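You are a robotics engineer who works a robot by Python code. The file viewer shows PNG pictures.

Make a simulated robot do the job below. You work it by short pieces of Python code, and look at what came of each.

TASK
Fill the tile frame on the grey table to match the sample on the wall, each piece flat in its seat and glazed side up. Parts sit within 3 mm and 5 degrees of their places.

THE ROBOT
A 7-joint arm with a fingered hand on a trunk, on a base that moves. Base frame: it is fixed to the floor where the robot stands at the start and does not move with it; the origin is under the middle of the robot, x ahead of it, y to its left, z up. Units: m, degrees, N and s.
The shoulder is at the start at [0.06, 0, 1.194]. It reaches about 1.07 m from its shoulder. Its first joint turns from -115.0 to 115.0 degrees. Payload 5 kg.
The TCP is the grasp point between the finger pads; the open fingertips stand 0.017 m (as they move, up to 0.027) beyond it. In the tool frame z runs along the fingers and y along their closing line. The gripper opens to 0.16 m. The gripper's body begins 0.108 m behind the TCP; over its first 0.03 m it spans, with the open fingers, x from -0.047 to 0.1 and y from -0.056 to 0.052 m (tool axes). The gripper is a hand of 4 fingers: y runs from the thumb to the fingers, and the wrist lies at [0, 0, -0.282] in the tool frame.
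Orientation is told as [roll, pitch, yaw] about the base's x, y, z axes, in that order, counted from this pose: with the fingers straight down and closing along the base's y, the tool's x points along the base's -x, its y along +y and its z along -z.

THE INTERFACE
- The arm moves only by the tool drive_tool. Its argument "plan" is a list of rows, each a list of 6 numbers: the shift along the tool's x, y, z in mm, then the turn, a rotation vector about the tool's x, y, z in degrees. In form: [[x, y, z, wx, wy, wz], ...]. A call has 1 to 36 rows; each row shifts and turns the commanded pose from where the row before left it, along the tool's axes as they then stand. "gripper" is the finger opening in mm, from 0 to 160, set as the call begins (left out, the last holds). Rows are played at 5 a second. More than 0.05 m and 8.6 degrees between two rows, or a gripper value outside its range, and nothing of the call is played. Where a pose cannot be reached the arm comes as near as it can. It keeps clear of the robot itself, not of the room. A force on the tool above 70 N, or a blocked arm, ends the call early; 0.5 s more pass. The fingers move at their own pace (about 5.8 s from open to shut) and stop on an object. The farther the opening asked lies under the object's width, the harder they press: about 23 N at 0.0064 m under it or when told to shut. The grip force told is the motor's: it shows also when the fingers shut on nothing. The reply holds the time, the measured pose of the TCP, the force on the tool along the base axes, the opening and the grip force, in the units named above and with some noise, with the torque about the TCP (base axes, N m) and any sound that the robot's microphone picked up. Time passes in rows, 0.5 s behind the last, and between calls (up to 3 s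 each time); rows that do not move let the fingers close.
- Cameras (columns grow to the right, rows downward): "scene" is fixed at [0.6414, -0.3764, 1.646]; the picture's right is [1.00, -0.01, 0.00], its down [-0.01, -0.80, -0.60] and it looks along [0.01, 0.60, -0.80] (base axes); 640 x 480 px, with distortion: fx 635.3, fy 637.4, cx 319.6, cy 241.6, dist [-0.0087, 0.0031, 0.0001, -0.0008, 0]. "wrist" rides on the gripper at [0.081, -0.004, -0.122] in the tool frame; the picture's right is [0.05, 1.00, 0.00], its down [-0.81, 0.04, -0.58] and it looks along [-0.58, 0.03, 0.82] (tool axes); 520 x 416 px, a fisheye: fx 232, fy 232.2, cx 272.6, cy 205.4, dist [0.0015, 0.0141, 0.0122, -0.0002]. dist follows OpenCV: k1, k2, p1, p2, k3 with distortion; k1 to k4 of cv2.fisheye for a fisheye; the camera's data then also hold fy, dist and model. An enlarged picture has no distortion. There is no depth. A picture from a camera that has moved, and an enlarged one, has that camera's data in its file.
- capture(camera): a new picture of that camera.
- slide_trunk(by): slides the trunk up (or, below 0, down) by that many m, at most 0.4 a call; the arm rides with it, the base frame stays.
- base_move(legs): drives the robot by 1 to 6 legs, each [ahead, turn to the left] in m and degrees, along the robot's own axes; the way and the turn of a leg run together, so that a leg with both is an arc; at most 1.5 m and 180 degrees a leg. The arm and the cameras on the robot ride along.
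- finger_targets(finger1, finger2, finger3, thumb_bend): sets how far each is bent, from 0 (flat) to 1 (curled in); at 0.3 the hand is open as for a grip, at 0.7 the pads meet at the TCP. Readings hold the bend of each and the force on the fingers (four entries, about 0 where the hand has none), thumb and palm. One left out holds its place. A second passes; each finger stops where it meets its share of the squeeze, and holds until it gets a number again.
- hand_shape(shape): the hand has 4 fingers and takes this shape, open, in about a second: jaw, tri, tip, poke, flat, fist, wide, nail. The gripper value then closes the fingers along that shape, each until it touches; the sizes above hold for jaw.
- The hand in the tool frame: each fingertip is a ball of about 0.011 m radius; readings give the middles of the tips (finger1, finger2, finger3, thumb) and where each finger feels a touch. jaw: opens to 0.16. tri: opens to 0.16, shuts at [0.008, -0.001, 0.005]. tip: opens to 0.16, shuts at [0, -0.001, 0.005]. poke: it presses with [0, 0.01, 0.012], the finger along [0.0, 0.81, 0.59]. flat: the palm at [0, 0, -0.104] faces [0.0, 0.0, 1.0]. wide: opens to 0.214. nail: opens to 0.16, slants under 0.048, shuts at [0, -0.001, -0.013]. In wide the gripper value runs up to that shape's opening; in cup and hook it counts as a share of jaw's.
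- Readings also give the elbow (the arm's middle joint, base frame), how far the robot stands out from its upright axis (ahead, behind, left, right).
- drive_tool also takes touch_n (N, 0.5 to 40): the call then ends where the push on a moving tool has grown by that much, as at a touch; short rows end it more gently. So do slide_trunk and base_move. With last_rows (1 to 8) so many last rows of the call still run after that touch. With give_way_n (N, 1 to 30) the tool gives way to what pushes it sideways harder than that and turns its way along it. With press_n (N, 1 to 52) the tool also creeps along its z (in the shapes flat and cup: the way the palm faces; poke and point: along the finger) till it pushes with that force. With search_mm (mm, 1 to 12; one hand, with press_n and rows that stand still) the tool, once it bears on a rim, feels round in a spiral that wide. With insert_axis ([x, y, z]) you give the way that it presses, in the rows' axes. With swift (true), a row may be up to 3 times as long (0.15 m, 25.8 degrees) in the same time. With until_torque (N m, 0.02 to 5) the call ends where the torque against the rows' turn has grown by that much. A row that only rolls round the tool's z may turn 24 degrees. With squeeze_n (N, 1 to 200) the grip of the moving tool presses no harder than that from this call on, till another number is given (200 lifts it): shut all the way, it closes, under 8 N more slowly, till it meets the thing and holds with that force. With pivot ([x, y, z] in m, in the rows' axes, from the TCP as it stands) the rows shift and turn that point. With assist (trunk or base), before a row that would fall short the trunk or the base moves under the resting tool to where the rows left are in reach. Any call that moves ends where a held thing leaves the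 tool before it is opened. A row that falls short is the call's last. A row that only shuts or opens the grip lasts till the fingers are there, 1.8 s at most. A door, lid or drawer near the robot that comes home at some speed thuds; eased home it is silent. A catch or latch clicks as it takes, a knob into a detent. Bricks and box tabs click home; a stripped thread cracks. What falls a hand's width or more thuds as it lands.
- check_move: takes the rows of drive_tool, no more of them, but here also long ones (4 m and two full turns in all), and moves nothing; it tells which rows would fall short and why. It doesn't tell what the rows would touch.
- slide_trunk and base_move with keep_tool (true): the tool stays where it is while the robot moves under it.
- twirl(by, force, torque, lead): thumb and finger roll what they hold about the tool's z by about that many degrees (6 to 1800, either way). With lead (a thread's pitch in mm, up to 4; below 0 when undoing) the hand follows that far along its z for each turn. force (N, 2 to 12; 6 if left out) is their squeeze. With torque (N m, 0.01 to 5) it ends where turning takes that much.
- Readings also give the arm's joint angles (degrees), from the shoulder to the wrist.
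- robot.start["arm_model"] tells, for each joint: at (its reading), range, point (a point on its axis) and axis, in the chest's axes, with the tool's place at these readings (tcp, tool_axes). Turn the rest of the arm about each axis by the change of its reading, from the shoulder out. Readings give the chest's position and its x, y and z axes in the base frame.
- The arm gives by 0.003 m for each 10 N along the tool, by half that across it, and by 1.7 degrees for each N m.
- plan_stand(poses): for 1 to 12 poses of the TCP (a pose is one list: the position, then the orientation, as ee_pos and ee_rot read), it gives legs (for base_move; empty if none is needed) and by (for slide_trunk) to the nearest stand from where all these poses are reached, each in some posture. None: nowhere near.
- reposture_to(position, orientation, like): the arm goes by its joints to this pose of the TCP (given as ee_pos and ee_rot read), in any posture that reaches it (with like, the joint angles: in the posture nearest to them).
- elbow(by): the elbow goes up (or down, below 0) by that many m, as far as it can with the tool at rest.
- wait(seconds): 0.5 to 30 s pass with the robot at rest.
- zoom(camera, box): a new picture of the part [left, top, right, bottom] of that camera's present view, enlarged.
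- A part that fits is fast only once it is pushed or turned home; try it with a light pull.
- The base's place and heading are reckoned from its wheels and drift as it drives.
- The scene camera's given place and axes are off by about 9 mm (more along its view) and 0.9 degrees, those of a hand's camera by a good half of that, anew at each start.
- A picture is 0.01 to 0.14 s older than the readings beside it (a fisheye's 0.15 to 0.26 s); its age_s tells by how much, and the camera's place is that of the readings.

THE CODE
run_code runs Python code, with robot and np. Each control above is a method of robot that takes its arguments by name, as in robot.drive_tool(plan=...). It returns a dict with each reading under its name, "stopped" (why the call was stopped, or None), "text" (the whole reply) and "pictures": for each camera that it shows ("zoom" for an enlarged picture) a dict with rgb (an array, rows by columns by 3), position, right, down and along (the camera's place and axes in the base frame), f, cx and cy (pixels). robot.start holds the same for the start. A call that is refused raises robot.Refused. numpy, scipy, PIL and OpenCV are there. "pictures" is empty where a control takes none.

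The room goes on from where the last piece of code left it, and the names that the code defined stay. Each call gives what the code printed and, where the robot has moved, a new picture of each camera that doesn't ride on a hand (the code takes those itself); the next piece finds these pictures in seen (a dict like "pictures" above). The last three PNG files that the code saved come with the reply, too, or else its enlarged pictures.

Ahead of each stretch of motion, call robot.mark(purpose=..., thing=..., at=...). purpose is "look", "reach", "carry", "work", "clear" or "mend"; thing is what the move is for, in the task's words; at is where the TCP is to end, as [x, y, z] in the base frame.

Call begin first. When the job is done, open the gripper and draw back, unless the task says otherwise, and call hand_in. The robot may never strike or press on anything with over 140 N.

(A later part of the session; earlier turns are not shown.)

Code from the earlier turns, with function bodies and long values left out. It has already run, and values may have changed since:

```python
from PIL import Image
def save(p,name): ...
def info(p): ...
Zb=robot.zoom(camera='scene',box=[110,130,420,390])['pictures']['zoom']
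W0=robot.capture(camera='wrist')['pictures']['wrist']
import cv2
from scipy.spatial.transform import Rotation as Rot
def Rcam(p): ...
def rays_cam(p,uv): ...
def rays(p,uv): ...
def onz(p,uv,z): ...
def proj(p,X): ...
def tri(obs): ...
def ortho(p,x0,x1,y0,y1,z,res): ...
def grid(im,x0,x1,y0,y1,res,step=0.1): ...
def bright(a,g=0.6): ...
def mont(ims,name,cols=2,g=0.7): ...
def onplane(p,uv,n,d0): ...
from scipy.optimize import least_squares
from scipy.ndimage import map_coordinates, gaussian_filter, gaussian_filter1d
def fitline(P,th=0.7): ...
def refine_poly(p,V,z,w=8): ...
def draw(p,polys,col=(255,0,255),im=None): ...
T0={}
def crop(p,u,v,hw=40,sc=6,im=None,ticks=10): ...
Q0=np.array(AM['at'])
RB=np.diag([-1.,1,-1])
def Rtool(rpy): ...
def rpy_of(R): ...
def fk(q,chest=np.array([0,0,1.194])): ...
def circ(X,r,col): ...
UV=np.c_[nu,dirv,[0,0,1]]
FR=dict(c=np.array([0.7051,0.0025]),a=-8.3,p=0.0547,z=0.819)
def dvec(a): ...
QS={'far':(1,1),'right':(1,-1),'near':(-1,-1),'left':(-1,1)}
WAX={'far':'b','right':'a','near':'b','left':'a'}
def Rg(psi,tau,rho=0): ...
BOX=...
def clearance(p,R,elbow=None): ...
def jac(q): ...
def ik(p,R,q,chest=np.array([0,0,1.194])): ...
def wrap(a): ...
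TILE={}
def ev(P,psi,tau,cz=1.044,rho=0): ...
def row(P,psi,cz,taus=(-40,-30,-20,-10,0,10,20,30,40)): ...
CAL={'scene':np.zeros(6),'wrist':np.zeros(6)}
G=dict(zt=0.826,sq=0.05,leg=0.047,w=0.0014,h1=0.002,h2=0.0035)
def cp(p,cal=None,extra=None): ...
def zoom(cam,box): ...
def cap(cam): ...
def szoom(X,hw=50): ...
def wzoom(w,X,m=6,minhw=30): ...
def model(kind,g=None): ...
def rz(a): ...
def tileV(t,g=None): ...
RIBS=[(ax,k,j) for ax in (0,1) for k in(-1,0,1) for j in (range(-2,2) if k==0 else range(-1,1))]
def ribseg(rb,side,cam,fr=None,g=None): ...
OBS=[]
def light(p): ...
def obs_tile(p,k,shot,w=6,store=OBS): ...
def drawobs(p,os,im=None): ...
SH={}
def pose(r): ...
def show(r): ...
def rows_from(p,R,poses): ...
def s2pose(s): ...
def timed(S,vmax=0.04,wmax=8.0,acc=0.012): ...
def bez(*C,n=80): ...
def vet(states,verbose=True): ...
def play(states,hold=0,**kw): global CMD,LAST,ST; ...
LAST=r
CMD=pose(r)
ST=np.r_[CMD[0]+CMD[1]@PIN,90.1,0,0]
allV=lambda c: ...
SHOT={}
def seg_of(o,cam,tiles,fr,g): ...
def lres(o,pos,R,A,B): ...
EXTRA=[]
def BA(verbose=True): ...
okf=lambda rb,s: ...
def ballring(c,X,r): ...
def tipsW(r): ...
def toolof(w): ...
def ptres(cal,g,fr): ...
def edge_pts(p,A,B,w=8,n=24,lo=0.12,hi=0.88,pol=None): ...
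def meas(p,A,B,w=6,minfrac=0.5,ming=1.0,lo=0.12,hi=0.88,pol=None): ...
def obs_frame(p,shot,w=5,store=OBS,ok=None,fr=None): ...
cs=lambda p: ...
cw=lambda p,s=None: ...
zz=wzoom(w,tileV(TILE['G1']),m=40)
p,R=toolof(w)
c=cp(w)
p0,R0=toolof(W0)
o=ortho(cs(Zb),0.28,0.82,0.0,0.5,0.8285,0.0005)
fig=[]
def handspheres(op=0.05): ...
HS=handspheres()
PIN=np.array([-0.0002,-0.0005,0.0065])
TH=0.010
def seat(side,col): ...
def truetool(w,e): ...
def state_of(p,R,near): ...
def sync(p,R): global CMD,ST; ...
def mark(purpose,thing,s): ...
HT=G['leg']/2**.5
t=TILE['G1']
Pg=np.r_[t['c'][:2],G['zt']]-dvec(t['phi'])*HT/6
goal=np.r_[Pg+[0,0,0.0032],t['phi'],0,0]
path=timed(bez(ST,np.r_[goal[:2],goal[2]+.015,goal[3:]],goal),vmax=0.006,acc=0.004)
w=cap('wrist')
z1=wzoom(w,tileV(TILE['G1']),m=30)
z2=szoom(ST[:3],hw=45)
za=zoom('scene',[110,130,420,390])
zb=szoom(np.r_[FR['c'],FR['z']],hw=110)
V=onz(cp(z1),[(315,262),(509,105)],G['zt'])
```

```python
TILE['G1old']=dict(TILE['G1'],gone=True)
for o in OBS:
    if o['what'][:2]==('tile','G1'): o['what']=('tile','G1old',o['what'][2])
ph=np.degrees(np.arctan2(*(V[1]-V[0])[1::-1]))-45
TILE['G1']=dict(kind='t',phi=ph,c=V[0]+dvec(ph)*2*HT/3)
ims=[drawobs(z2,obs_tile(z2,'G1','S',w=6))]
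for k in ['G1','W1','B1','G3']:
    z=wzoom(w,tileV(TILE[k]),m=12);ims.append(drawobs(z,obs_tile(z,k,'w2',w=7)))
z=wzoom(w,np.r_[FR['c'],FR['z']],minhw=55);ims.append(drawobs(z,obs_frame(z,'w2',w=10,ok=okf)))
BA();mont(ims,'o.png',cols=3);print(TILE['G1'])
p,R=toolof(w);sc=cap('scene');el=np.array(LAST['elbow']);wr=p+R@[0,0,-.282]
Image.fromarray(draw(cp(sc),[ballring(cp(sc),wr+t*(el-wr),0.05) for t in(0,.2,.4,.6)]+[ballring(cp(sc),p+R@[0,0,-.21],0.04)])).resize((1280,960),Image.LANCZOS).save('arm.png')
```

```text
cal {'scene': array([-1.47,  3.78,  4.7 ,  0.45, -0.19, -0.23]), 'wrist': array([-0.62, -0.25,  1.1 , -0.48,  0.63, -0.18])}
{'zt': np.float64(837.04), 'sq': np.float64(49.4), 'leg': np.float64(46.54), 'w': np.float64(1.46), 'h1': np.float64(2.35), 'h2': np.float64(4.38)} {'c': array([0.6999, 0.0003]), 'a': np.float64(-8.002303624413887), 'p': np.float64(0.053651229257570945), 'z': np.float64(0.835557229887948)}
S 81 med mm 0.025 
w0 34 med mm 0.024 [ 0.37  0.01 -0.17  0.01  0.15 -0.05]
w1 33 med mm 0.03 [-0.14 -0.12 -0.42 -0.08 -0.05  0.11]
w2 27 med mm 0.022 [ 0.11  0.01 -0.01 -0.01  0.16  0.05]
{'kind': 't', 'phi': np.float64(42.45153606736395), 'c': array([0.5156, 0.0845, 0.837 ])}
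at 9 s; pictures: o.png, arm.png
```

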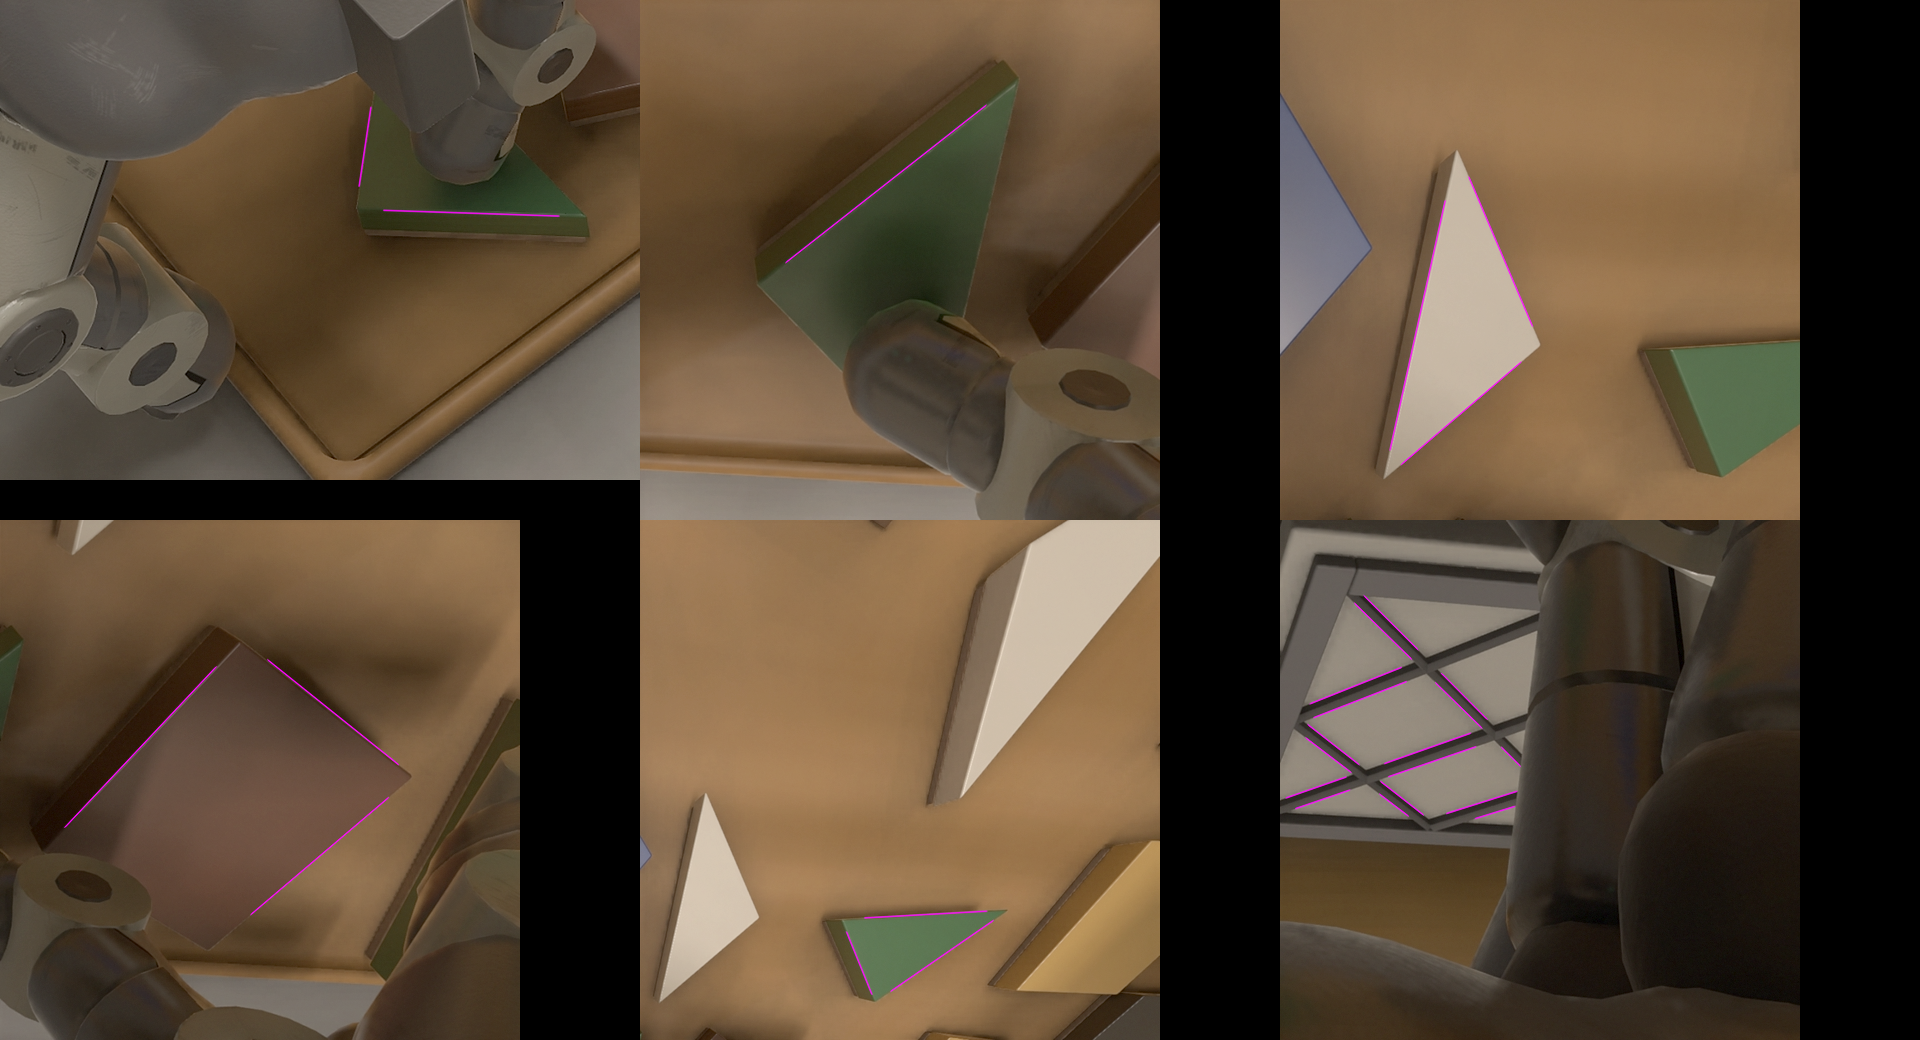

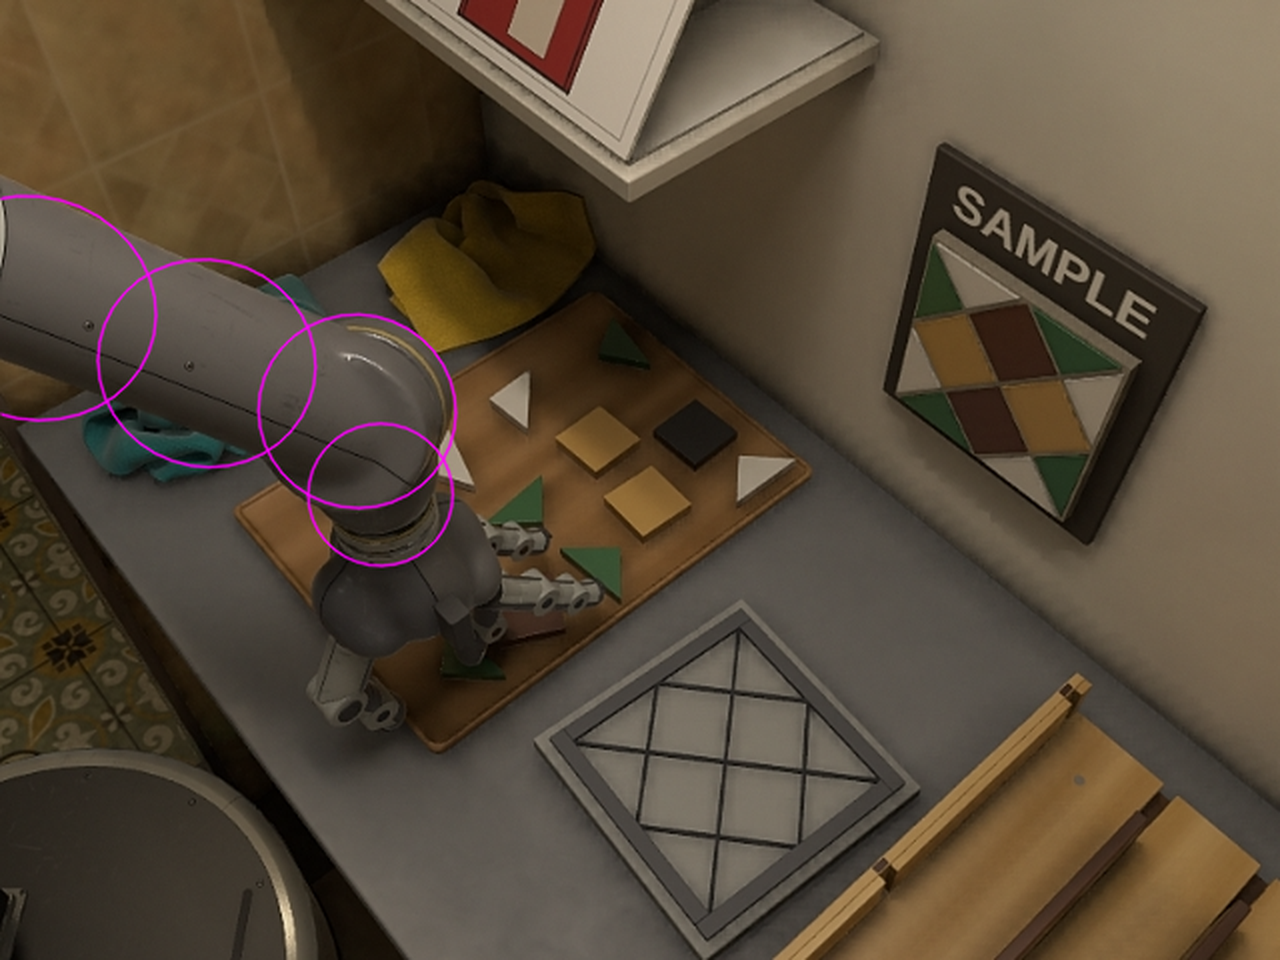

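```python
RT,RF=0.0125,0.011
def unit(v): return v/np.linalg.norm(v)
def grips(kind):
    V=model(kind);out={}
    def nrm(i): e=unit(V[(i+1)%len(V)]-V[i]);return np.array([e[1],-e[0],0])
    def add(n,A,nA,B,nB):
        for nm,(a,na,b,nb) in((n,(A,nA,B,nB)),(n+'r',(B,nB,A,nA))):
            ca=a+na*0.0115;cb=b+nb*0.0106;d=unit(cb-ca);out[nm]=dict(P=(ca+d*RT+cb-d*RF)/2,off=np.degrees(np.arctan2(d[1],d[0])),op=np.linalg.norm(cb-ca)-RT-RF)
    if kind=='s':
        add('x',(V[3]+V[0])/2,nrm(3),(V[1]+V[2])/2,nrm(1));add('y',(V[0]+V[1])/2,nrm(0),(V[2]+V[3])/2,nrm(2))
    else:
        add('v',V[0],-nrm(1),(V[1]+V[2])/2,nrm(1))
        B=V[0]+.42*(V[2]-V[0]);add('a1',V[1],unit(V[1]-B),B,nrm(2));B=V[0]+.42*(V[1]-V[0]);add('a2',V[2],unit(V[2]-B),B,nrm(0))
        L=0.036;add('w1',V[1]+L*unit(V[0]-V[1]),nrm(0),V[1]+L*unit(V[2]-V[1]),nrm(1));add('w2',V[2]+L*unit(V[0]-V[2]),nrm(2),V[2]+L*unit(V[1]-V[2]),nrm(1))
    return out
GR={k:grips(k) for k in 'ts'};print({n:(round(g['off']),round(g['op']*1000,1)) for n,g in GR['t'].items()})
def polydist(C,V):
    C=C[:,:2];V=V[:,:2];E=np.roll(V,-1,0)-V;D=C[:,None]-V[None];t=np.clip((D*E).sum(2)/(E*E).sum(1),0,1)
    d=np.linalg.norm(D-t[...,None]*E,axis=2).min(1);ins=((E[None,:,0]*D[...,1]-E[None,:,1]*D[...,0])>0).all(1);return np.where(ins,0,d)
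def prismclear(C,rad,V): return (np.hypot(polydist(C,V),np.maximum(0,C[:,2]-V[:,2].max()))-rad).min()
def clearance(p,R,elbow=None,hs=None):
    hs=HS if hs is None else hs
    C=p+hs[:,:3]@R.T;rad=np.minimum(hs[:,3],0.051)
    if elbow is not None: w_=C[-1];C=np.vstack([C,w_+np.linspace(0.05,1,16)[:,None]*(elbow-w_)]);rad=np.r_[rad,np.full(16,0.05)]
    C=C@UV;return {k:(np.linalg.norm(np.maximum(0,np.maximum(np.array(lo)-C,C-np.array(hi))),axis=1)-rad).min() for k,(lo,hi) in BOX.items()}
def gstate(c,phi,g,ztop,tau,rho=0,h=0.003):
    P=np.r_[c[:2],0]+rz(phi)@g['P'];return np.r_[P[:2],ztop+h,wrap(phi+g['off']+15)-15,tau,rho]
def evs(s,op,cz=1.005):
    p,R=s2pose(s);q0=Q0.copy();q0[0]=-np.degrees(np.arctan2(p[1],p[0]));q0[1]=40;q0[3]=80;q0[6]=-137-(s[3]-90)+(26-q0[0])
    q,el,e=ik(p,R,q0,np.array([0,0,cz]));hs=handspheres(op);c=clearance(p,R,el,hs);k=min(c,key=c.get)
    return q,e,k,c[k],p+hs[:,:3]@R.T,hs[:,3]
PICK={}
for k,t in TILE.items():
    if k in('K','BL','G1old'): continue
    print('==',k,round(t['phi']))
    for n,g in GR[t['kind']].items():
        txt=''
        for tau in(-33,-25,-15,0,15,25,33):
            s=gstate(t['c'],t['phi'],g,G['zt'],tau);q,e,ob,cl,C,rad=evs(s,g['op']+0.009)
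            if cl<0.015 or e>1e-3 or abs(q[6])>170: continue
            bl=[j for j,u in TILE.items() if j!=k and not u.get('gone') and prismclear(C,rad,tileV(u))<0.0015]
            if 'K' in bl or 'BL' in bl: continue
            PICK[k,n,tau]=(s,cl,bl,q);txt+=' |%d:%s%d j%d,%d %s'%(tau,ob[:2],cl*1000,q[5],q[6],','.join(bl))
        if txt: print(n,round(s[3]),txt)
```

```text
{'v': (0, np.float64(31.5)), 'vr': (180, np.float64(31.5)), 'a1': (115, np.float64(48.4)), 'a1r': (-64, np.float64(48.3)), 'a2': (-115, np.float64(48.4)), 'a2r': (64, np.float64(48.3)), 'w1': (23, np.float64(24.5)), 'w1r': (-158, np.float64(24.5)), 'w2': (-23, np.float64(24.5)), 'w2r': (158, np.float64(24.5))}
== G1 42
v 42  |-33:te121 j48,15 B1 |-25:sh122 j45,0 B1 |-15:sh114 j46,-20 B1 |0:sh109 j55,-47 B1 |15:sh121 j69,-67 B1 |25:sh147 j80,-77 G2,B1 |33:sh170 j89,-84 G2,B1
vr -138  |-33:ra143 j89,94 B1 |-25:sh149 j80,102 B1 |-15:sh123 j69,112 B1 |0:sh110 j55,132 B1 |15:sh116 j46,159 B1
a1 158  |0:sh105 j55,-164  |15:sh49 j69,-153 
a1r -22  |-33:sh30 j88,28  |-25:sh32 j80,28  |-15:sh48 j69,26  |0:sh104 j55,15  |15:ra158 j47,-6  |25:ra158 j47,-26  |33:ra158 j50,-42 
a2 -73  |-33:sh32 j104,52 W1 |-25:sh34 j92,57 W1 |-15:sh48 j77,63 W1 |0:sh105 j54,69 W1 |15:sh174 j31,71 W1 |25:ra184 j15,65 W1 |33:te183 j5,-4 W1
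a2r 107  |-25:te132 j15,-113 W1 |-15:te133 j31,-107 W1 |0:sh105 j54,-110 W1 |15:sh47 j77,-116 W1 |25:sh33 j92,-122 W1 |33:sh32 j104,-127 W1
w1 65  |-33:te141 j30,9 G3,B1 |-25:te155 j30,-17 G3,B1 |-15:sh136 j38,-45 B1 |0:sh104 j55,-71 B1 |15:sh91 j75,-86 B1 |25:sh106 j89,-95 G2,B1 |33:sh119 j100,-101 G2,B1
w1r -115  |-33:sh122 j100,78 B1 |-25:sh109 j88,85 B1 |-15:sh94 j75,93 B1 |0:sh105 j55,109 B1 |15:sh137 j38,134 B1 |25:sh160 j31,162 B1
w2 20  |-33:sh79 j64,20 G2,B1 |-25:sh76 j59,12 G2,B1 |-15:sh82 j55,0 B1 |0:sh104 j55,-23 B1 |15:sh139 j62,-46 B1 |25:sh175 j69,-59 B1 |33:ra185 j76,-68 B1
w2r -160  |-33:ra157 j77,110 B1 |-25:ra170 j70,119 B1 |-15:sh140 j62,132 B1 |0:sh105 j55,155 B1
== G2 -134
v -134  |-33:sh81 j102,98 O1 |-25:sh57 j92,105 O1 |-15:sh24 j80,114 O1
vr 46  |15:sh23 j80,-65 O1 |25:sh56 j92,-74 W4,O1 |33:sh80 j102,-81 W4,O1
a1 -19  |15:sh56 j52,1  |25:sh104 j48,-14  |33:sa129 j49,-30 
a2 110  |-33:ye123 j8,-133  |-25:sh105 j21,-110  |-15:sh58 j39,-109 
a2r -70  |15:sh58 j39,71  |25:sh105 j21,69  |33:sh143 j8,46 
w1 -111  |-33:sh45 j115,77  |-25:sh25 j102,85  |15:sh32 j45,131  |25:sh60 j36,154 G1
w1r 68  |-33:sh83 j35,-2 O2 |-25:sh57 j37,-24 O2 |-15:sh30 j46,-47 
w2 -157  |-33:sh120 j84,117 G1,B1 |-25:sh89 j78,124 G1,B1 |-15:sh47 j71,135 B1
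w2r 24  |15:sh46 j72,-44 B1 |25:sh87 j79,-55 B1 |33:wa90 j85,-63 B1
== G3 138
v 138  |-25:ye51 j27,-159  |-15:ye47 j39,-140 
vr -42  |15:sh71 j39,39  |25:sh121 j28,20  |33:ye127 j24,-9 
a1 -106  |15:sh36 j44,135  |25:sh67 j37,159 
a1r 74  |-33:ye59 j35,1 W3 |-25:ye59 j37,-20 W3 |-15:sh35 j44,-44 
a2 23  |-25:sh15 j68,10 O2 |15:sh37 j63,-37  |25:sh63 j69,-50 O1 |33:sh93 j75,-59 O1
a2r -157  |-15:sh39 j63,142  |0:sh15 j60,163 
w1r -20  |15:sh58 j47,10  |25:sh102 j42,-8  |33:sh139 j42,-27 
w2 115  |-33:ye43 j3,-126  |-25:ye44 j18,-102  |-15:ye46 j35,-103 
w2r -64  |15:sh76 j35,74  |25:ye103 j18,74  |33:ye104 j4,43 B1
== G4 30
== W1 -136
a1 -20  |-33:sh19 j92,34 G2 |-25:sh21 j82,35 G2 |-15:sh31 j70,34  |0:sh83 j54,26  |15:te128 j42,6  |25:te132 j39,-16 B1 |33:te135 j42,-36 B1
a1r 160  |0:te57 j54,-153  |15:sh32 j70,-145  |25:sh21 j82,-144 B2 |33:sh20 j91,-145 B2
a2 109  |-33:te73 j0,-160 G1,B2 |-25:te73 j14,-91 G1,B2 |-15:te73 j31,-97 G1 |0:te75 j54,-104 G1 |15:sh27 j77,-112 G1 |25:sh18 j92,-118 G1,W2 |33:sh16 j104,-123 G1,W2
a2r -71  |-33:sh17 j104,56 G1 |-25:sh18 j92,61 G1 |-15:sh28 j77,67 G1 |0:sh82 j54,75 G1 |15:te133 j31,82 G1 |25:te129 j14,89 G1 |33:te125 j0,13 G1
w1 -113  |-33:sh62 j94,85  |-25:sh52 j84,92  |-15:sh58 j71,101  |0:sh84 j54,118  |15:sh118 j40,146 
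w1r 66  |0:ye74 j54,-60  |15:sh57 j71,-78  |25:sh52 j84,-87  |33:sh62 j94,-93 G3
== W2 24
v 24  |-25:sh23 j70,16  |-15:sh16 j63,8  |0:sh23 j57,-9  |15:sh46 j58,-31  |25:sh67 j63,-45 O2 |33:sh87 j68,-56 O2
vr -156  |-33:te66 j68,123  |-25:te61 j63,134  |-15:sh47 j58,148 
a1r -40  |0:sh22 j58,53  |15:te66 j36,47  |25:te66 j23,28 B1 |33:te66 j18,-9 B1
a2 -91  |0:sh18 j58,107  |15:ye26 j39,131 
w1 47  |-25:ye26 j56,5 W3 |-15:sh33 j54,-9  |0:sh20 j58,-32  |15:sh21 j68,-53  |25:sh33 j76,-64 O2 |33:sh46 j84,-72 O2
w1r -134  |-15:sh23 j67,127  |0:sh21 j58,147 
w2 1  |0:sh18 j58,14  |15:sh62 j49,-5  |25:te90 j48,-24  |33:te91 j51,-39 O1
w2r -178  |-33:te22 j52,139  |-25:te19 j49,154 
== W3 1
w1 24  |25:sh17 j66,-39  |33:sh37 j71,-49 
w1r -157  |-33:sh39 j70,131 B2 |-25:sh19 j66,141 B2
w2 -22  |25:ye22 j35,11 O1 |33:ye26 j31,-10 O1
== W4 -50
== B1 -76
x -76  |0:sh50 j59,73  |15:sh116 j34,80  |25:sh161 j17,84  |33:sh177 j2,84 
xr 104  |-33:ye126 j2,-92 W2 |-25:ye126 j17,-94 W2 |-15:sh115 j34,-99  |0:sh50 j59,-106 
y 14  |-33:sh34 j73,17 G1,O1 |-25:sh29 j67,11 G1 |-15:sh28 j62,2 G1 |0:sh50 j59,-16 G1 |15:sh93 j62,-37 G1 |25:sh136 j68,-50 G1 |33:sa155 j74,-60 G1
yr -166  |-33:ra160 j74,119 G1 |-25:sh137 j68,129 G1 |-15:sh95 j62,142 G1 |0:sh51 j59,163 
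== B2 -59
x -59  |-15:te21 j74,70  |0:te20 j53,79  |15:te18 j30,88 
y 31  |-25:ye24 j64,20  |-15:ye27 j58,10  |0:ye32 j53,-10  |15:ye38 j55,-35  |25:ye43 j61,-51  |33:ye47 j67,-62 
yr -149  |-33:te42 j67,117  |-25:te38 j61,128  |-15:te33 j55,144  |0:te27 j52,169 
== O1 -51
x -51  |25:sh57 j30,39 O2 |33:sh96 j21,15 O2
xr 129  |-33:ye93 j20,-164 W3,O2 |-25:sh57 j30,-140 W3,O2
y 39  |25:sh20 j92,-64 W4 |33:wa23 j100,-71 W4
== O2 -47
x -47  |25:sh49 j28,43 O1 |33:ye77 j18,17 O1
xr 133  |-33:ye19 j18,-162 O1 |-25:ye19 j28,-136 O1
at 9 s; pictures: none, as the robot has not moved
```

```python
def grips2():
    V=model('s');out={}
    for n,i in(('d1',0),('d2',1),('d1r',2),('d2r',3)):
        d=unit(-V[i]);out[n]=dict(P=d*0.0003,off=np.degrees(np.arctan2(d[1],d[0])),op=2*np.linalg.norm(V[i])-0.0014)
    return out
GR['s'].update(grips2())
def hfor(op,tau,rho,gap=0.0015):
    """height of the state point over the tile top so that all tips clear the tray"""
    R=Rg(0,tau,rho);hs=handspheres(op);z=((hs[:,:3]-PIN)@R.T)[:,2]-hs[:,3];return gap-TH-z.min()
def detail(k,n,tau,rho,marg=0.008,cz=1.005):
    t=TILE[k];g=GR[t['kind']][n];h=hfor(g['op']+marg,tau,rho);s=gstate(t['c'],t['phi'],g,G['zt'],tau,rho,h);q,e,ob,cl,C,rad=evs(s,g['op']+marg,cz)
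    bl={j:(round(prismclear(C[:18],rad[:18],tileV(u))*1000,1),round(prismclear(C[18:],rad[18:],tileV(u))*1000,1)) for j,u in TILE.items() if j!=k and not u.get('gone')}
    return cl,'%s %s psi %d tau %d rho %d: %s %d j%d,%d hF %.1f hT %.1f '%(k,n,s[3],tau,rho,ob,cl*1000,q[5],q[6],(C[0,2]-G['zt'])*1000,(C[9,2]-G['zt'])*1000)+' '.join('%s(%.0f,%.0f)'%(j,*v) for j,v in bl.items() if min(v)<4)
print(Rg(0,0,3)[2],Rg(0,0,-3)[2])
for k in('G4','W4','W3','O1','O2'):
    for n in GR[TILE[k]['kind']]:
        for tau in(-36,-30,-24,18,24,30,36,42):
            if k not in('G4','W4') and abs(tau)>30: continue
            cl,tx=detail(k,n,tau,-2)
            if cl>0.008: print(tx)
```

```text
[ 0.     -0.0523 -0.9986] [ 0.      0.0523 -0.9986]
G4 a1r psi -34 tau 30 rho -2: wall 8 j28,28 hF 5.4 hT 4.3 K(23,-2)
G4 a1r psi -34 tau 36 rho -2: wall 11 j22,7 hF 5.5 hT 4.3 K(22,-6)
G4 a1r psi -34 tau 42 rho -2: wall 14 j22,-21 hF 6.4 hT 5.0 K(22,-8)
W4 v psi -49 tau 30 rho -2: shelf 28 j29,36 hF 4.8 hT 4.3 K(-8,87)
W4 v psi -49 tau 36 rho -2: wall 48 j22,18 hF 5.0 hT 4.3 K(-8,84)
W4 v psi -49 tau 42 rho -2: wall 51 j20,-11 hF 6.1 hT 5.3 K(-7,82)
W4 vr psi 130 tau -36 rho -2: wall 46 j27,-164 hF 5.0 hT 4.3 K(-5,19)
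W4 vr psi 130 tau -30 rho -2: shelf 29 j33,-148 hF 4.8 hT 4.3 K(-5,22)
W4 a1r psi -113 tau 36 rho -2: shelf 8 j48,164 hF 5.5 hT 4.3 
W4 a1r psi -113 tau 42 rho -2: shelf 23 j47,176 hF 6.4 hT 5.0 
W4 w1 psi -26 tau 42 rho -2: wall 11 j44,-26 hF 6.0 hT 5.5 K(1,98)
W4 w1r psi 152 tau -36 rho -2: wall 56 j49,-191 hF 4.7 hT 4.3 O2(46,-6) K(3,39)
W4 w1r psi 152 tau -30 rho -2: shelf 37 j51,-180 hF 4.6 hT 4.3 O2(46,-2) K(3,39)
W4 w1r psi 152 tau -24 rho -2: shelf 12 j56,-172 hF 4.5 hT 4.3 O2(47,1) K(3,38)
W4 w2 psi -72 tau 30 rho -2: shelf 18 j25,93 hF 4.6 hT 4.3 K(1,75)
W4 w2 psi -72 tau 36 rho -2: shelf 41 j14,103 hF 4.7 hT 4.3 K(1,69)
W4 w2 psi -72 tau 42 rho -2: wall 43 j4,154 hF 6.0 hT 5.5 K(1,63)
W3 v psi 0 tau 18 rho -2: shelf 21 j49,-4 hF 4.7 hT 4.3 
W3 v psi 0 tau 24 rho -2: yellow 39 j47,-14 hF 4.8 hT 4.3 K(70,1)
W3 v psi 0 tau 30 rho -2: yellow 39 j48,-26 hF 4.8 hT 4.3 K(69,-2)
W3 a1r psi -63 tau 18 rho -2: yellow 8 j34,96 hF 5.3 hT 4.3 
W3 a2 psi -114 tau 24 rho -2: yellow 11 j55,165 hF 5.3 hT 4.3 
W3 w1 psi 23 tau 24 rho -2: shelf 19 j63,-38 hF 4.5 hT 4.3 
W3 w1 psi 23 tau 30 rho -2: shelf 34 j66,-46 hF 4.6 hT 4.3 
W3 w1r psi -157 tau -30 rho -2: shelf 26 j71,136 hF 4.6 hT 4.3 B2(73,-2)
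W3 w1r psi -157 tau -24 rho -2: shelf 12 j68,143 hF 4.5 hT 4.3 B2(74,1)
W3 w2 psi -22 tau 18 rho -2: yellow 17 j39,27 hF 4.4 hT 4.3 
W3 w2 psi -22 tau 24 rho -2: yellow 20 j33,16 hF 4.5 hT 4.3 O1(79,4)
W3 w2 psi -22 tau 30 rho -2: yellow 24 j29,-1 hF 4.6 hT 4.3 O1(76,0)
O1 x psi -51 tau 18 rho -2: shelf 24 j39,51 hF 5.3 hT 4.3 O2(-3,101)
O1 x psi -51 tau 24 rho -2: shelf 51 j29,45 hF 5.3 hT 4.3 O2(-3,99)
O1 x psi -51 tau 30 rho -2: shelf 81 j21,30 hF 5.4 hT 4.3 O2(-3,98)
O1 xr psi 128 tau -30 rho -2: shelf 81 j26,-155 hF 5.4 hT 4.3 W3(62,-1) O2(0,20)
O1 xr psi 128 tau -24 rho -2: shelf 52 j33,-141 hF 5.3 hT 4.3 W3(63,2) O2(0,21)
O1 y psi 38 tau 24 rho -2: shelf 20 j88,-64 hF 5.3 hT 4.3 K(4,31)
O1 y psi 38 tau 30 rho -2: wall 24 j94,-69 hF 5.4 hT 4.3 W4(24,1)
O1 yr psi -141 tau -30 rho -2: shelf 35 j100,111 hF 5.4 hT 4.3 B1(40,-2) K(1,106)
O1 yr psi -141 tau -24 rho -2: shelf 14 j94,116 hF 5.3 hT 4.3 B1(41,1) K(1,106)
O1 d1 psi -6 tau 18 rho -2: shelf 18 j57,-11 hF 6.0 hT 4.3 
O1 d1 psi -6 tau 24 rho -2: shelf 43 j56,-20 hF 6.0 hT 4.3 
O1 d1 psi -6 tau 30 rho -2: wall 50 j57,-29 hF 6.1 hT 4.3 
O1 d2 psi 83 tau -30 rho -2: wall 46 j26,-30 hF 6.1 hT 4.3 G2(2,77)
O1 d2 psi 83 tau -24 rho -2: shelf 32 j32,-49 hF 6.0 hT 4.3 G2(2,83)
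O1 d1r psi -186 tau -30 rho -2: shelf 69 j62,152 hF 6.1 hT 4.3 G3(20,-2)
O1 d1r psi -186 tau -24 rho -2: shelf 42 j62,160 hF 6.0 hT 4.3 G3(20,2)
O1 d2r psi -96 tau 24 rho -2: shelf 25 j37,132 hF 6.0 hT 4.3 O2(3,82) K(3,107)
O1 d2r psi -96 tau 30 rho -2: shelf 47 j31,149 hF 6.1 hT 4.3 O2(3,74) K(3,107)
O2 x psi -46 tau 18 rho -2: shelf 19 j37,55 hF 5.3 hT 4.3 O1(1,18)
O2 x psi -46 tau 24 rho -2: shelf 44 j28,49 hF 5.3 hT 4.3 O1(1,15)
O2 x psi -46 tau 30 rho -2: shelf 73 j19,35 hF 5.4 hT 4.3 O1(1,12)
O2 xr psi 133 tau -30 rho -2: yellow 20 j23,-152 hF 5.4 hT 4.3 O1(-2,86)
O2 xr psi 133 tau -24 rho -2: yellow 20 j31,-138 hF 5.3 hT 4.3 O1(-2,89)
O2 d1 psi -1 tau 24 rho -2: shelf 26 j54,-18 hF 6.0 hT 4.3 W3(1,109) W4(49,2) K(-4,27)
O2 d1 psi -1 tau 30 rho -2: wall 34 j54,-28 hF 6.1 hT 4.3 W3(1,110) W4(48,-2) K(-4,26)
O2 d2 psi 88 tau -30 rho -2: yellow 28 j27,-26 hF 6.1 hT 4.3 O1(0,109)
O2 d2 psi 88 tau -24 rho -2: yellow 28 j32,-45 hF 6.0 hT 4.3 O1(-0,109)
O2 d1r psi -181 tau -30 rho -2: shelf 40 j60,153 hF 6.1 hT 4.3 W2(43,-2) W3(4,43) K(-7,98)
O2 d1r psi -181 tau -24 rho -2: shelf 19 j60,162 hF 6.0 hT 4.3 W2(44,2) W3(4,40) K(-7,101)
O2 d2r psi -91 tau 24 rho -2: shelf 23 j37,136 hF 6.0 hT 4.3 O1(2,37)
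O2 d2r psi -91 tau 30 rho -2: shelf 45 j32,153 hF 6.1 hT 4.3 B1(66,3) O1(2,40)
at 9 s; pictures: none, as the robot has not moved
```

```python
G.update(bo=0.0865,hb=0.0044)
def tileV(t,g=None):
    g=G if g is None else g
    if 'R' in t: return model(t['kind'],g)@t['R'].T+t['c']
    return model(t['kind'],g)@rz(t['phi']).T+[t['c'][0],t['c'][1],FR['z']+TH if t.get('placed') else g['zt']]
def bordseg(i,j,cam,fr=None,g=None):
    fr=FR if fr is None else fr;g=G if g is None else g
    n=dvec(fr['a']+45+90*i);d=dvec(fr['a']+135+90*i);o=np.r_[fr['c'],fr['z']]+n*g['bo']
    if (cam-o)@n<0: o=o+[0,0,g['hb']]
    return o+d*(j-1.5)*0.055,o+d*(j-.5)*0.055
def seg_of(o,cam,tiles,fr,g):
    wh=o['what']
    if wh[0]=='tile': V=tileV(tiles[wh[1]],g);return V[wh[2]],V[(wh[2]+1)%len(V)]
    if wh[0]=='bord': return bordseg(wh[1],wh[2],cam,fr,g)
    return ribseg(wh[1],wh[2],cam,fr,g)
OCC={'C':np.zeros((0,3)),'r':np.zeros(0)}
def setocc(p,R):
    hs=handspheres(LAST['opening']);hs=np.vstack([hs[:-4],hs[-3:]]);mid=np.vstack([(hs[i:i+8]+hs[i+1:i+9])/2 for i in(0,9,18,27)]);hs=np.vstack([hs,mid])
    C=p+hs[:,:3]@R.T;wr=p+R@[0,0,-.282];el=np.array(LAST['elbow'])
    OCC['C']=np.vstack([C,wr+np.linspace(.1,1,10)[:,None]*(el-wr)]);OCC['r']=np.r_[hs[:,3]+0.002,np.full(10,.052)]
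def visible(cam,X,skip=None):
    D=X-cam;L=np.linalg.norm(D,axis=1);D=D/L[:,None];Cc=OCC['C']-cam;t=D@Cc.T;d2=(Cc*Cc).sum(1)[None]-t*t
    ok=~((d2<OCC['r']**2)&(t>0)&(t<L[:,None]+0.012)).any(1)
    for k,u in TILE.items():
        if k==skip or u.get('gone'): continue
        V=tileV(u);zt_=V[:,2].mean()
        if zt_<X[:,2].mean()+0.002: continue
        for zz_ in(zt_,max(zt_-TH,X[:,2].mean())):
            ok&=polydist(cam+D*((zz_-cam[2])/D[:,2])[:,None],V)>0.0018
    return ok
def meas(p,A,B,w=6,minn=9,ming=1.0,lo=0.1,hi=0.9,pol=None,skip=None,n=30):
    c=cp(p,None,p.get('extra'))
    if min((A-c['position'])@c['along'],(B-c['position'])@c['along'])<0.02: return None
    im=p['_g'];X=A[None]+np.linspace(lo,hi,n)[:,None]*(B-A)[None];X=X[visible(c['position'],X,skip)]
    if len(X)<minn: return None
    uv=proj(c,X);t=proj(c,X+1e-4*unit(B-A))-uv;t/=np.linalg.norm(t,axis=1)[:,None];nn=np.c_[t[:,1],-t[:,0]]
    if pol is not None: nn*=np.sign(((proj(c,X+1e-4*pol)-uv)*nn).sum(1))[:,None]
    s=np.arange(-w,w+.01,0.25);a=np.array([-2,-1,0,1,2.]);L=uv[:,None,None]+s[None,:,None,None]*nn[:,None,None]+a[None,None,:,None]*t[:,None,None]
    ins=(L.min((1,2,3))>1)&(L[...,0].max((1,2))<im.shape[1]-2)&(L[...,1].max((1,2))<im.shape[0]-2);L=L[ins]
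    if len(L)<minn: return None
    pr=np.stack([map_coordinates(im[...,ch],[L[...,1],L[...,0]],order=1).mean(2) for ch in range(3)],2);d=gaussian_filter1d(pr,2,axis=1,order=1,mode='nearest')*4
    g=np.linalg.norm(d,axis=2) if pol is None else d.sum(2)/3**.5
    k=g.argmax(1);i=np.arange(len(L));ok=(k>1)&(k<len(s)-2)&(g[i,k]>ming);P=L[i,k,2][ok]
    if len(P)<minn: return None
    Ln,inl=fitline(P,0.7)
    if inl.sum()<max(minn,0.45*len(L)): return None
    Q=P[inl][[0,-1]];return Q-np.outer(Q@Ln[:2]+Ln[2],Ln[:2])
def mk(p,shot,what,Q): return dict(p=light(p),shot=shot,what=what,uv=Q,d=rays_cam(p,Q))
def obs_tile(p,k,shot,w=6):
    V=tileV(TILE[k]);return [mk(p,shot,('tile',k,i),Q) for i in range(len(V)) for Q in [meas(p,V[i],V[(i+1)%len(V)],w,skip=k,ming=0.7)] if Q is not None]
def obs_frame(p,shot,w=6,ribs=True,bord=True):
    out=[];cam=cp(p)['position']
    if ribs: out+=[mk(p,shot,('rib',rb,sd),Q) for rb in RIBS for sd in(-1,1) for Q in [meas(p,*ribseg(rb,sd,cam),w=w,ming=3,lo=.16,hi=.84,pol=rz(FR['a'])[:,1-rb[0]]*sd)] if Q is not None]
    if bord: out+=[mk(p,shot,('bord',i,j),Q) for i in range(4) for j in range(3) for Q in [meas(p,*bordseg(i,j,cam),w=w,ming=3,lo=.03,hi=.97,pol=dvec(FR['a']+45+90*i))] if Q is not None]
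    return out
def rob(r): return np.sign(r)*np.sqrt(np.log1p(r**2))
def resid(os,pos,R,tiles=None,fr=None,g=None): return np.concatenate([lres(o,pos,R,*seg_of(o,pos,tiles or TILE,fr or FR,g or G)) for o in os])
setocc(*toolof(w))
zs=szoom(np.r_[FR['c'],FR['z']],hw=120);zw=wzoom(w,np.r_[FR['c'],FR['z']],minhw=75);zw['extra']=SHOT['w2']
for ww in(10,4):
    oa=obs_frame(zs,'S',ww,ribs=False);ob=obs_frame(zw,'w2',ww,ribs=False);ca=cp(zs);cb=cp(zw,None,SHOT['w2'])
    f=lambda x: rob(np.r_[resid(oa,ca['position'],Rcam(ca),g=dict(G,bo=x[0],hb=x[1])),resid(ob,cb['position'],Rcam(cb),g=dict(G,bo=x[0],hb=x[1]))]/.0003)
    s=least_squares(f,[G['bo'],G['hb']],x_scale=1e-3);G['bo'],G['hb']=s.x;print(s.x,len(oa),len(ob),np.abs(s.fun).mean()*.3)
OBS+=oa+ob
sync(*truetool(w,SHOT['w2']))
g=GR['s']['xr'];t=TILE['B1'];h=hfor(g['op'],0,0,gap=0.002);pick=gstate(t['c'],t['phi'],g,G['zt'],-6,0,h);print(pick,h)
hov=pick+[0,0,0.018,0,0,0];up=np.array([0,0,1.,0,0,0])
path=timed(bez(ST,ST+up*0.03,hov+up*0.012,hov),vmax=0.03,acc=0.008);vet(path)
mark('mend','brown square tile',hov)
r=play(path,gripper=59)
w=cap('wrist');print(state_of(*toolof(w),ST[3]),ST)
Image.fromarray(bright(draw(cp(w),allV(w)))).resize((1040,832),Image.LANCZOS).save('w.png')
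```

```text
[0.0863 0.0048] 12 2 0.03482918056893507
[0.0863 0.0048] 12 2 0.02594422207862332
[  0.5578   0.1249   0.84   103.6697  -6.       0.    ] 0.002999999999999999
rows 12 clear {'shelf': 70} J6 52.0 58.0 J7 -104.0 -51.0 | every row is in reach
t 12.1 stop None pos [0.5555, 0.1235, 0.8609] rot [-0.5, -5.5, 13.7] F [0.0, 1.0, 0.3] open 0.0592 ff 0.1 [0.0, 0.0, 0.1, 0.0, 0.0, 0.1]
  tips [0.0002, 0.0406, 0.0061] [0.0002, -0.0421, 0.0033] q [-0.6, 18.2, 15.9, 111.7, -21.9, 53.1, -96.9] elbow [0.2194, 0.0117, 1.3586] chest 1.0051
   ["joints allow a turn about the tool's z of: [360.0, -100.0]"]
  err mm [-1.3 -1.7 -3.6] deg [-0.6   0.37 -0.02]
[  0.5569   0.124    0.856  103.7067  -5.5575   0.5712] [  0.5578   0.1249   0.858  103.6697  -6.       0.    ]
at 12 s; pictures: scene, w.png
```

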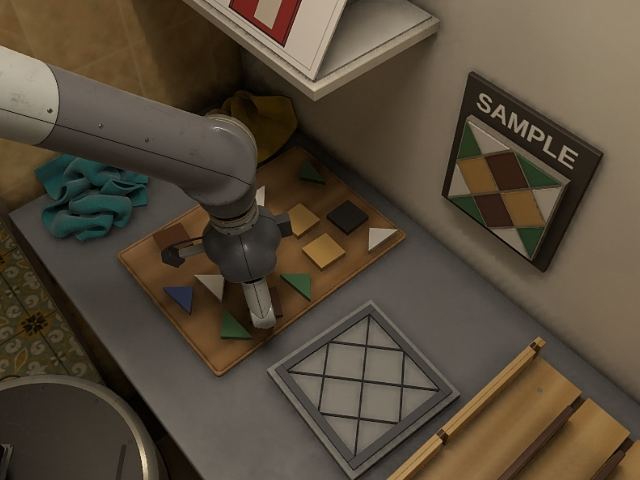

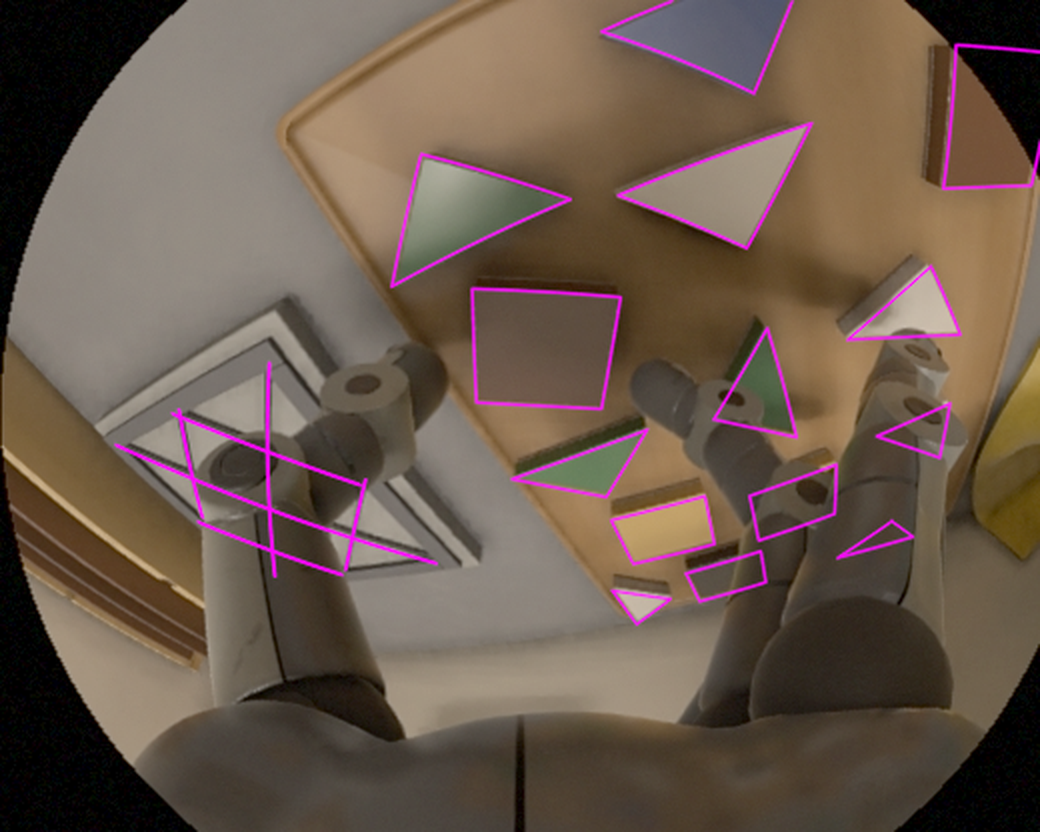

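```python
NS=[2]
def localize(keep=True,frame=None,maxt=5,pic=True):
    global w,WE
    w=cap('wrist');NS[0]+=1;shot='w%d'%NS[0];setocc(*toolof(w));c=cp(w);Z=[]
    cand=[]
    for k,t in TILE.items():
        if t.get('gone') or t.get('held') or t.get('unsure'): continue
        V=tileV(t);d=V.mean(0)-c['position'];ang=np.degrees(np.arccos(unit(d)@c['along']))
        if ang<50 and visible(c['position'],V,k).mean()>0.6: cand.append((np.linalg.norm(V.mean(0)-ST[:3]),k))
    for _,k in sorted(cand)[:maxt]: Z.append((k,wzoom(w,tileV(TILE[k]),m=10)))
    fc=np.r_[FR['c'],FR['z']]
    if np.linalg.norm(fc-ST[:3])<0.12:
        for sa,sb in QS.values():
            X=fc+rz(FR['a']+45)@[sa*.043,sb*.043,0]
            if np.degrees(np.arccos(unit(X-c['position'])@c['along']))<50: Z.append((None,wzoom(w,X+(model('s')*1.9)@rz(FR['a']+45).T,m=0)))
    elif np.degrees(np.arccos(unit(fc-c['position'])@c['along']))<45: Z.append((None,wzoom(w,fc,minhw=70)))
    e=np.zeros(6)
    for ww in(10,4):
        os=[];ims=[]
        for k,z in Z:
            z['extra']=e;o=obs_tile(z,k,shot,ww) if k else obs_frame(z,shot,ww*.8);os+=o;ims.append(drawobs(z,o))
        def f(x): cc=cp(w,None,x);return np.r_[rob(resid(os,cc['position'],Rcam(cc))/.0002),x/np.r_[[.0005]*3,[.002]*3]]
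        s=least_squares(f,e,x_scale=1e-3);e=s.x
    SHOT[shot]=e;WE=e;w['extra']=e
    if keep: OBS.extend([o for o in os if not(o['what'][0]=='tile' and TILE[o['what'][1]].get('placed'))])
    old=ST.copy();sync(*truetool(w,e));setocc(*CMD)
    print(shot,len(os),'edges, med %.3f mm'%(np.median(np.abs(s.fun[:-6]))*.2),'corr',np.r_[e[:3]*1000,np.degrees(e[3:])].round(2),'| off plan',np.r_[(ST-old)[:3]*1000,(ST-old)[3:]].round(2))
    return ims
ims=localize();BA();sync(*truetool(w,SHOT['w3']))
mont(ims,'o.png',cols=3)
```

```text
w3 36 edges, med 0.049 mm corr [-0.22 -0.24 -2.19 -0.11 -0.19  0.28] | off plan [-2.08 -1.97 -0.34 -0.3   0.33  0.52]
Traceback (most recent call last):
  File "code20", line 28, in BA
    s=least_squares(f,x0,x_scale=1e-3,max_nfev=25);cal,g,fr,tl,sh=un(s.x)
  File "code20", line 24, in f
    pos,R=cams[o['shot']];res.append(lres(o,pos,R,*seg_of(o,pos,tl,fr,g))/0.0002)
                                                   ~~~~~~^^^^^^^^^^^^^^^
  File "code31", line 15, in seg_of
    if wh[0]=='bord': return bordseg(wh[1],wh[2],cam,fr,g)
                             ~~~~~~~^^^^^^^^^^^^^^^^^^^^^^
  File "code31", line 9, in bordseg
    n=dvec(fr['a']+45+90*i);d=dvec(fr['a']+135+90*i);o=np.r_[fr['c'],fr['z']]+n*g['bo']
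                                                                                ~^^^^^^
KeyError: 'bo'
at 12 s; pictures: 127_zoom.png, 128_zoom.png, 129_zoom.png
```

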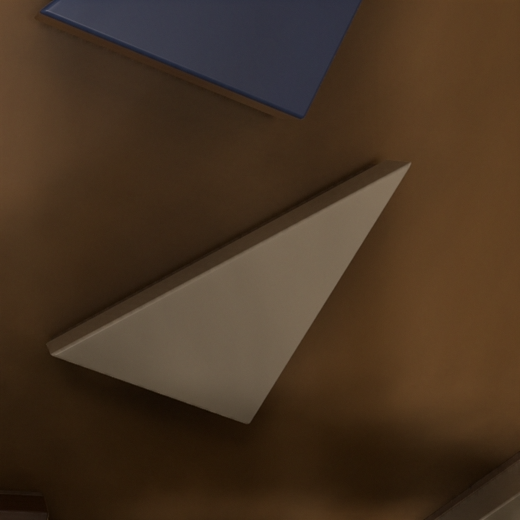

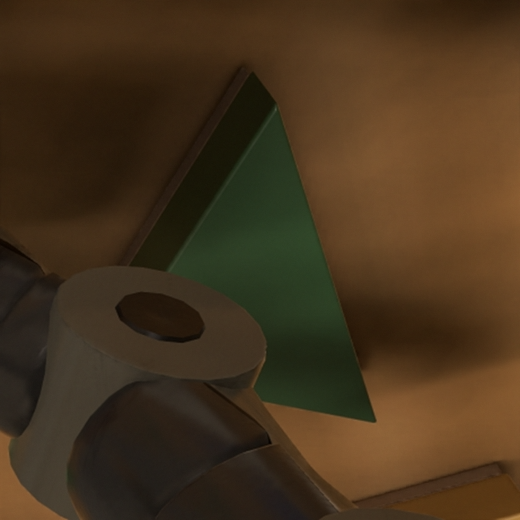

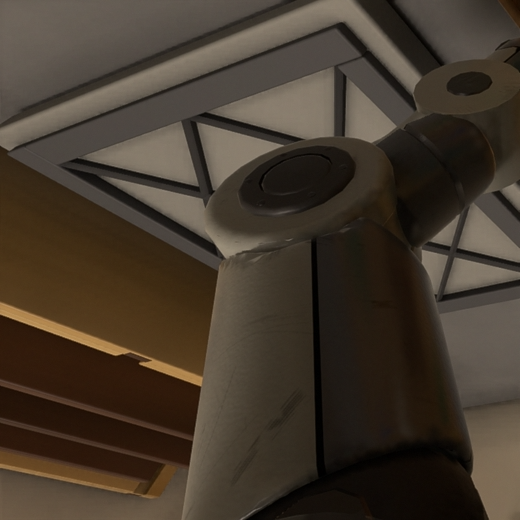

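```python
import time
def BA(verbose=True,iters=12):
    shots=sorted({o['shot'] for o in OBS if o['shot']!='S'},key=lambda s:int(s[1:]));ks=sorted({o['what'][1] for o in OBS if o['what'][0]=='tile'})
    gk=['zt','sq','leg','w','h1','h2','bo','hb'];i0=25;i1=i0+3*len(ks)
    x=np.r_[CAL['scene'],CAL['wrist'],[G[k] for k in gk],FR['c'],np.radians(FR['a']),FR['p'],FR['z'],np.ravel([[*TILE[k]['c'][:2],np.radians(TILE[k]['phi'])] for k in ks]),np.ravel([SHOT.get(s,np.zeros(6)) for s in shots])]
    def un(x):
        cal={'scene':x[:6],'wrist':x[6:12]};g=dict(zip(gk,x[12:20]));fr=dict(c=x[20:22],a=np.degrees(x[22]),p=x[23],z=x[24])
        return cal,g,fr,{k:dict(TILE[k],c=np.r_[x[i0+3*j:i0+3*j+2],g['zt']],phi=np.degrees(x[i0+3*j+2])) for j,k in enumerate(ks)},{s:x[i1+6*j:i1+6*j+6] for j,s in enumerate(shots)}
    def fo(x,idx):
        cal,g,fr,tl,sh=un(x);cams={};res=[]
        for i in idx:
            o=OBS[i]
            if o['shot'] not in cams: c=cp(o['p'],cal,sh.get(o['shot']));cams[o['shot']]=(c['position'],Rcam(c))
            pos,R=cams[o['shot']];res.append(lres(o,pos,R,*seg_of(o,pos,tl,fr,g))/0.0002)
        return np.array(res)
    def fp(x):
        cal,g,fr,tl,sh=un(x)
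        return np.concatenate([cal['scene']/np.r_[.007,.007,.012,[.01]*3],cal['wrist']/np.r_[[.004]*3,[.006]*3],[(g['h1']-.002)/.001,(g['h2']-.0035)/.001]]+[v/np.r_[[.0007]*3,[.003]*3] for v in sh.values()]+[e(cal,g,fr) for e in EXTRA])
    al=np.arange(len(OBS));dep=[al]*i0+[np.array([i for i in al if OBS[i]['what'][:2]==('tile',k)]) for k in ks for _ in range(3)]+[np.array([i for i in al if OBS[i]['shot']==s]) for s in shots for _ in range(6)]
    for it in range(3):
        r0=fo(x,al);p0=fp(x);J=np.zeros((len(OBS),2,len(x)));Jp=np.zeros((len(p0),len(x)))
        for j in range(len(x)):
            y=x.copy();y[j]+=1e-6;J[dep[j],:,j]=(fo(y,dep[j])-r0[dep[j]])/1e-6;Jp[:,j]=(fp(y)-p0)/1e-6
        J=J.reshape(-1,len(x));dx=np.zeros(len(x))
        for _ in range(iters):
            wt=1/(1+(r0.ravel()+J@dx)**2);H=J.T@(J*wt[:,None])+Jp.T@Jp+np.eye(len(x));dx=-np.linalg.solve(H,J.T@(wt*r0.ravel())+Jp.T@p0)
        x=x+dx
    cal,g,fr,tl,sh=un(x);CAL.update(cal);G.update(g);FR.update(fr);TILE.update(tl);SHOT.update(sh)
    if verbose:
        print('cal',{k:np.r_[v[:3]*1000,np.degrees(v[3:])].round(2) for k,v in cal.items()});print({k:float(round(v*1000,2)) for k,v in g.items()},fr)
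        rr=fo(x,al)
        for k in ['S']+shots: m=[o['shot']==k for o in OBS];print(k,sum(m),'med mm',(np.median(np.abs(rr[m]))*.2).round(3),np.r_[sh[k][:3]*1000,np.degrees(sh[k][3:])].round(2) if k in sh else '')
t0=time.time();BA();print(time.time()-t0);sync(*truetool(w,SHOT['w3']));print(ST);print(ptres(CAL,G,FR).reshape(-1,3).round(1))
mont(ims,'o.png',cols=3)
```

```text
cal {'scene': array([-1.47,  3.51,  3.96,  0.44, -0.16, -0.2 ]), 'wrist': array([-0.36, -0.46,  0.62, -0.54,  0.54, -0.09])}
{'zt': 836.54, 'sq': 49.47, 'leg': 46.6, 'w': 1.46, 'h1': 2.34, 'h2': 4.38, 'bo': 86.45, 'hb': 4.7} {'c': array([0.7003, 0.0005]), 'a': np.float64(-8.041285474610943), 'p': np.float64(0.05372851570285872), 'z': np.float64(0.8351268083119778)}
S 93 med mm 0.024 
w0 34 med mm 0.02 [ 0.3  -0.05 -0.06  0.04  0.2  -0.1 ]
w1 33 med mm 0.029 [ 0.06 -0.32  0.04 -0.04  0.02  0.05]
w2 29 med mm 0.021 [ 0.29 -0.2   0.48  0.03  0.22 -0.01]
w3 36 med mm 0.036 [-0.03 -0.   -1.39 -0.06 -0.13  0.23]
0.6894550323486328
[  0.5562   0.1234   0.8572 103.4486  -5.6192   0.5144]
[[ 0.2  1.6  0.2]
 [-0.  -0.8 -0. ]
 [-1.4 -0.8  1.3]
 [-0.6 -0.5 -0. ]
 [-0.7 -0.1 -0.1]
 [-0.4 -0.3  0. ]]
at 12 s; pictures: o.png
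```

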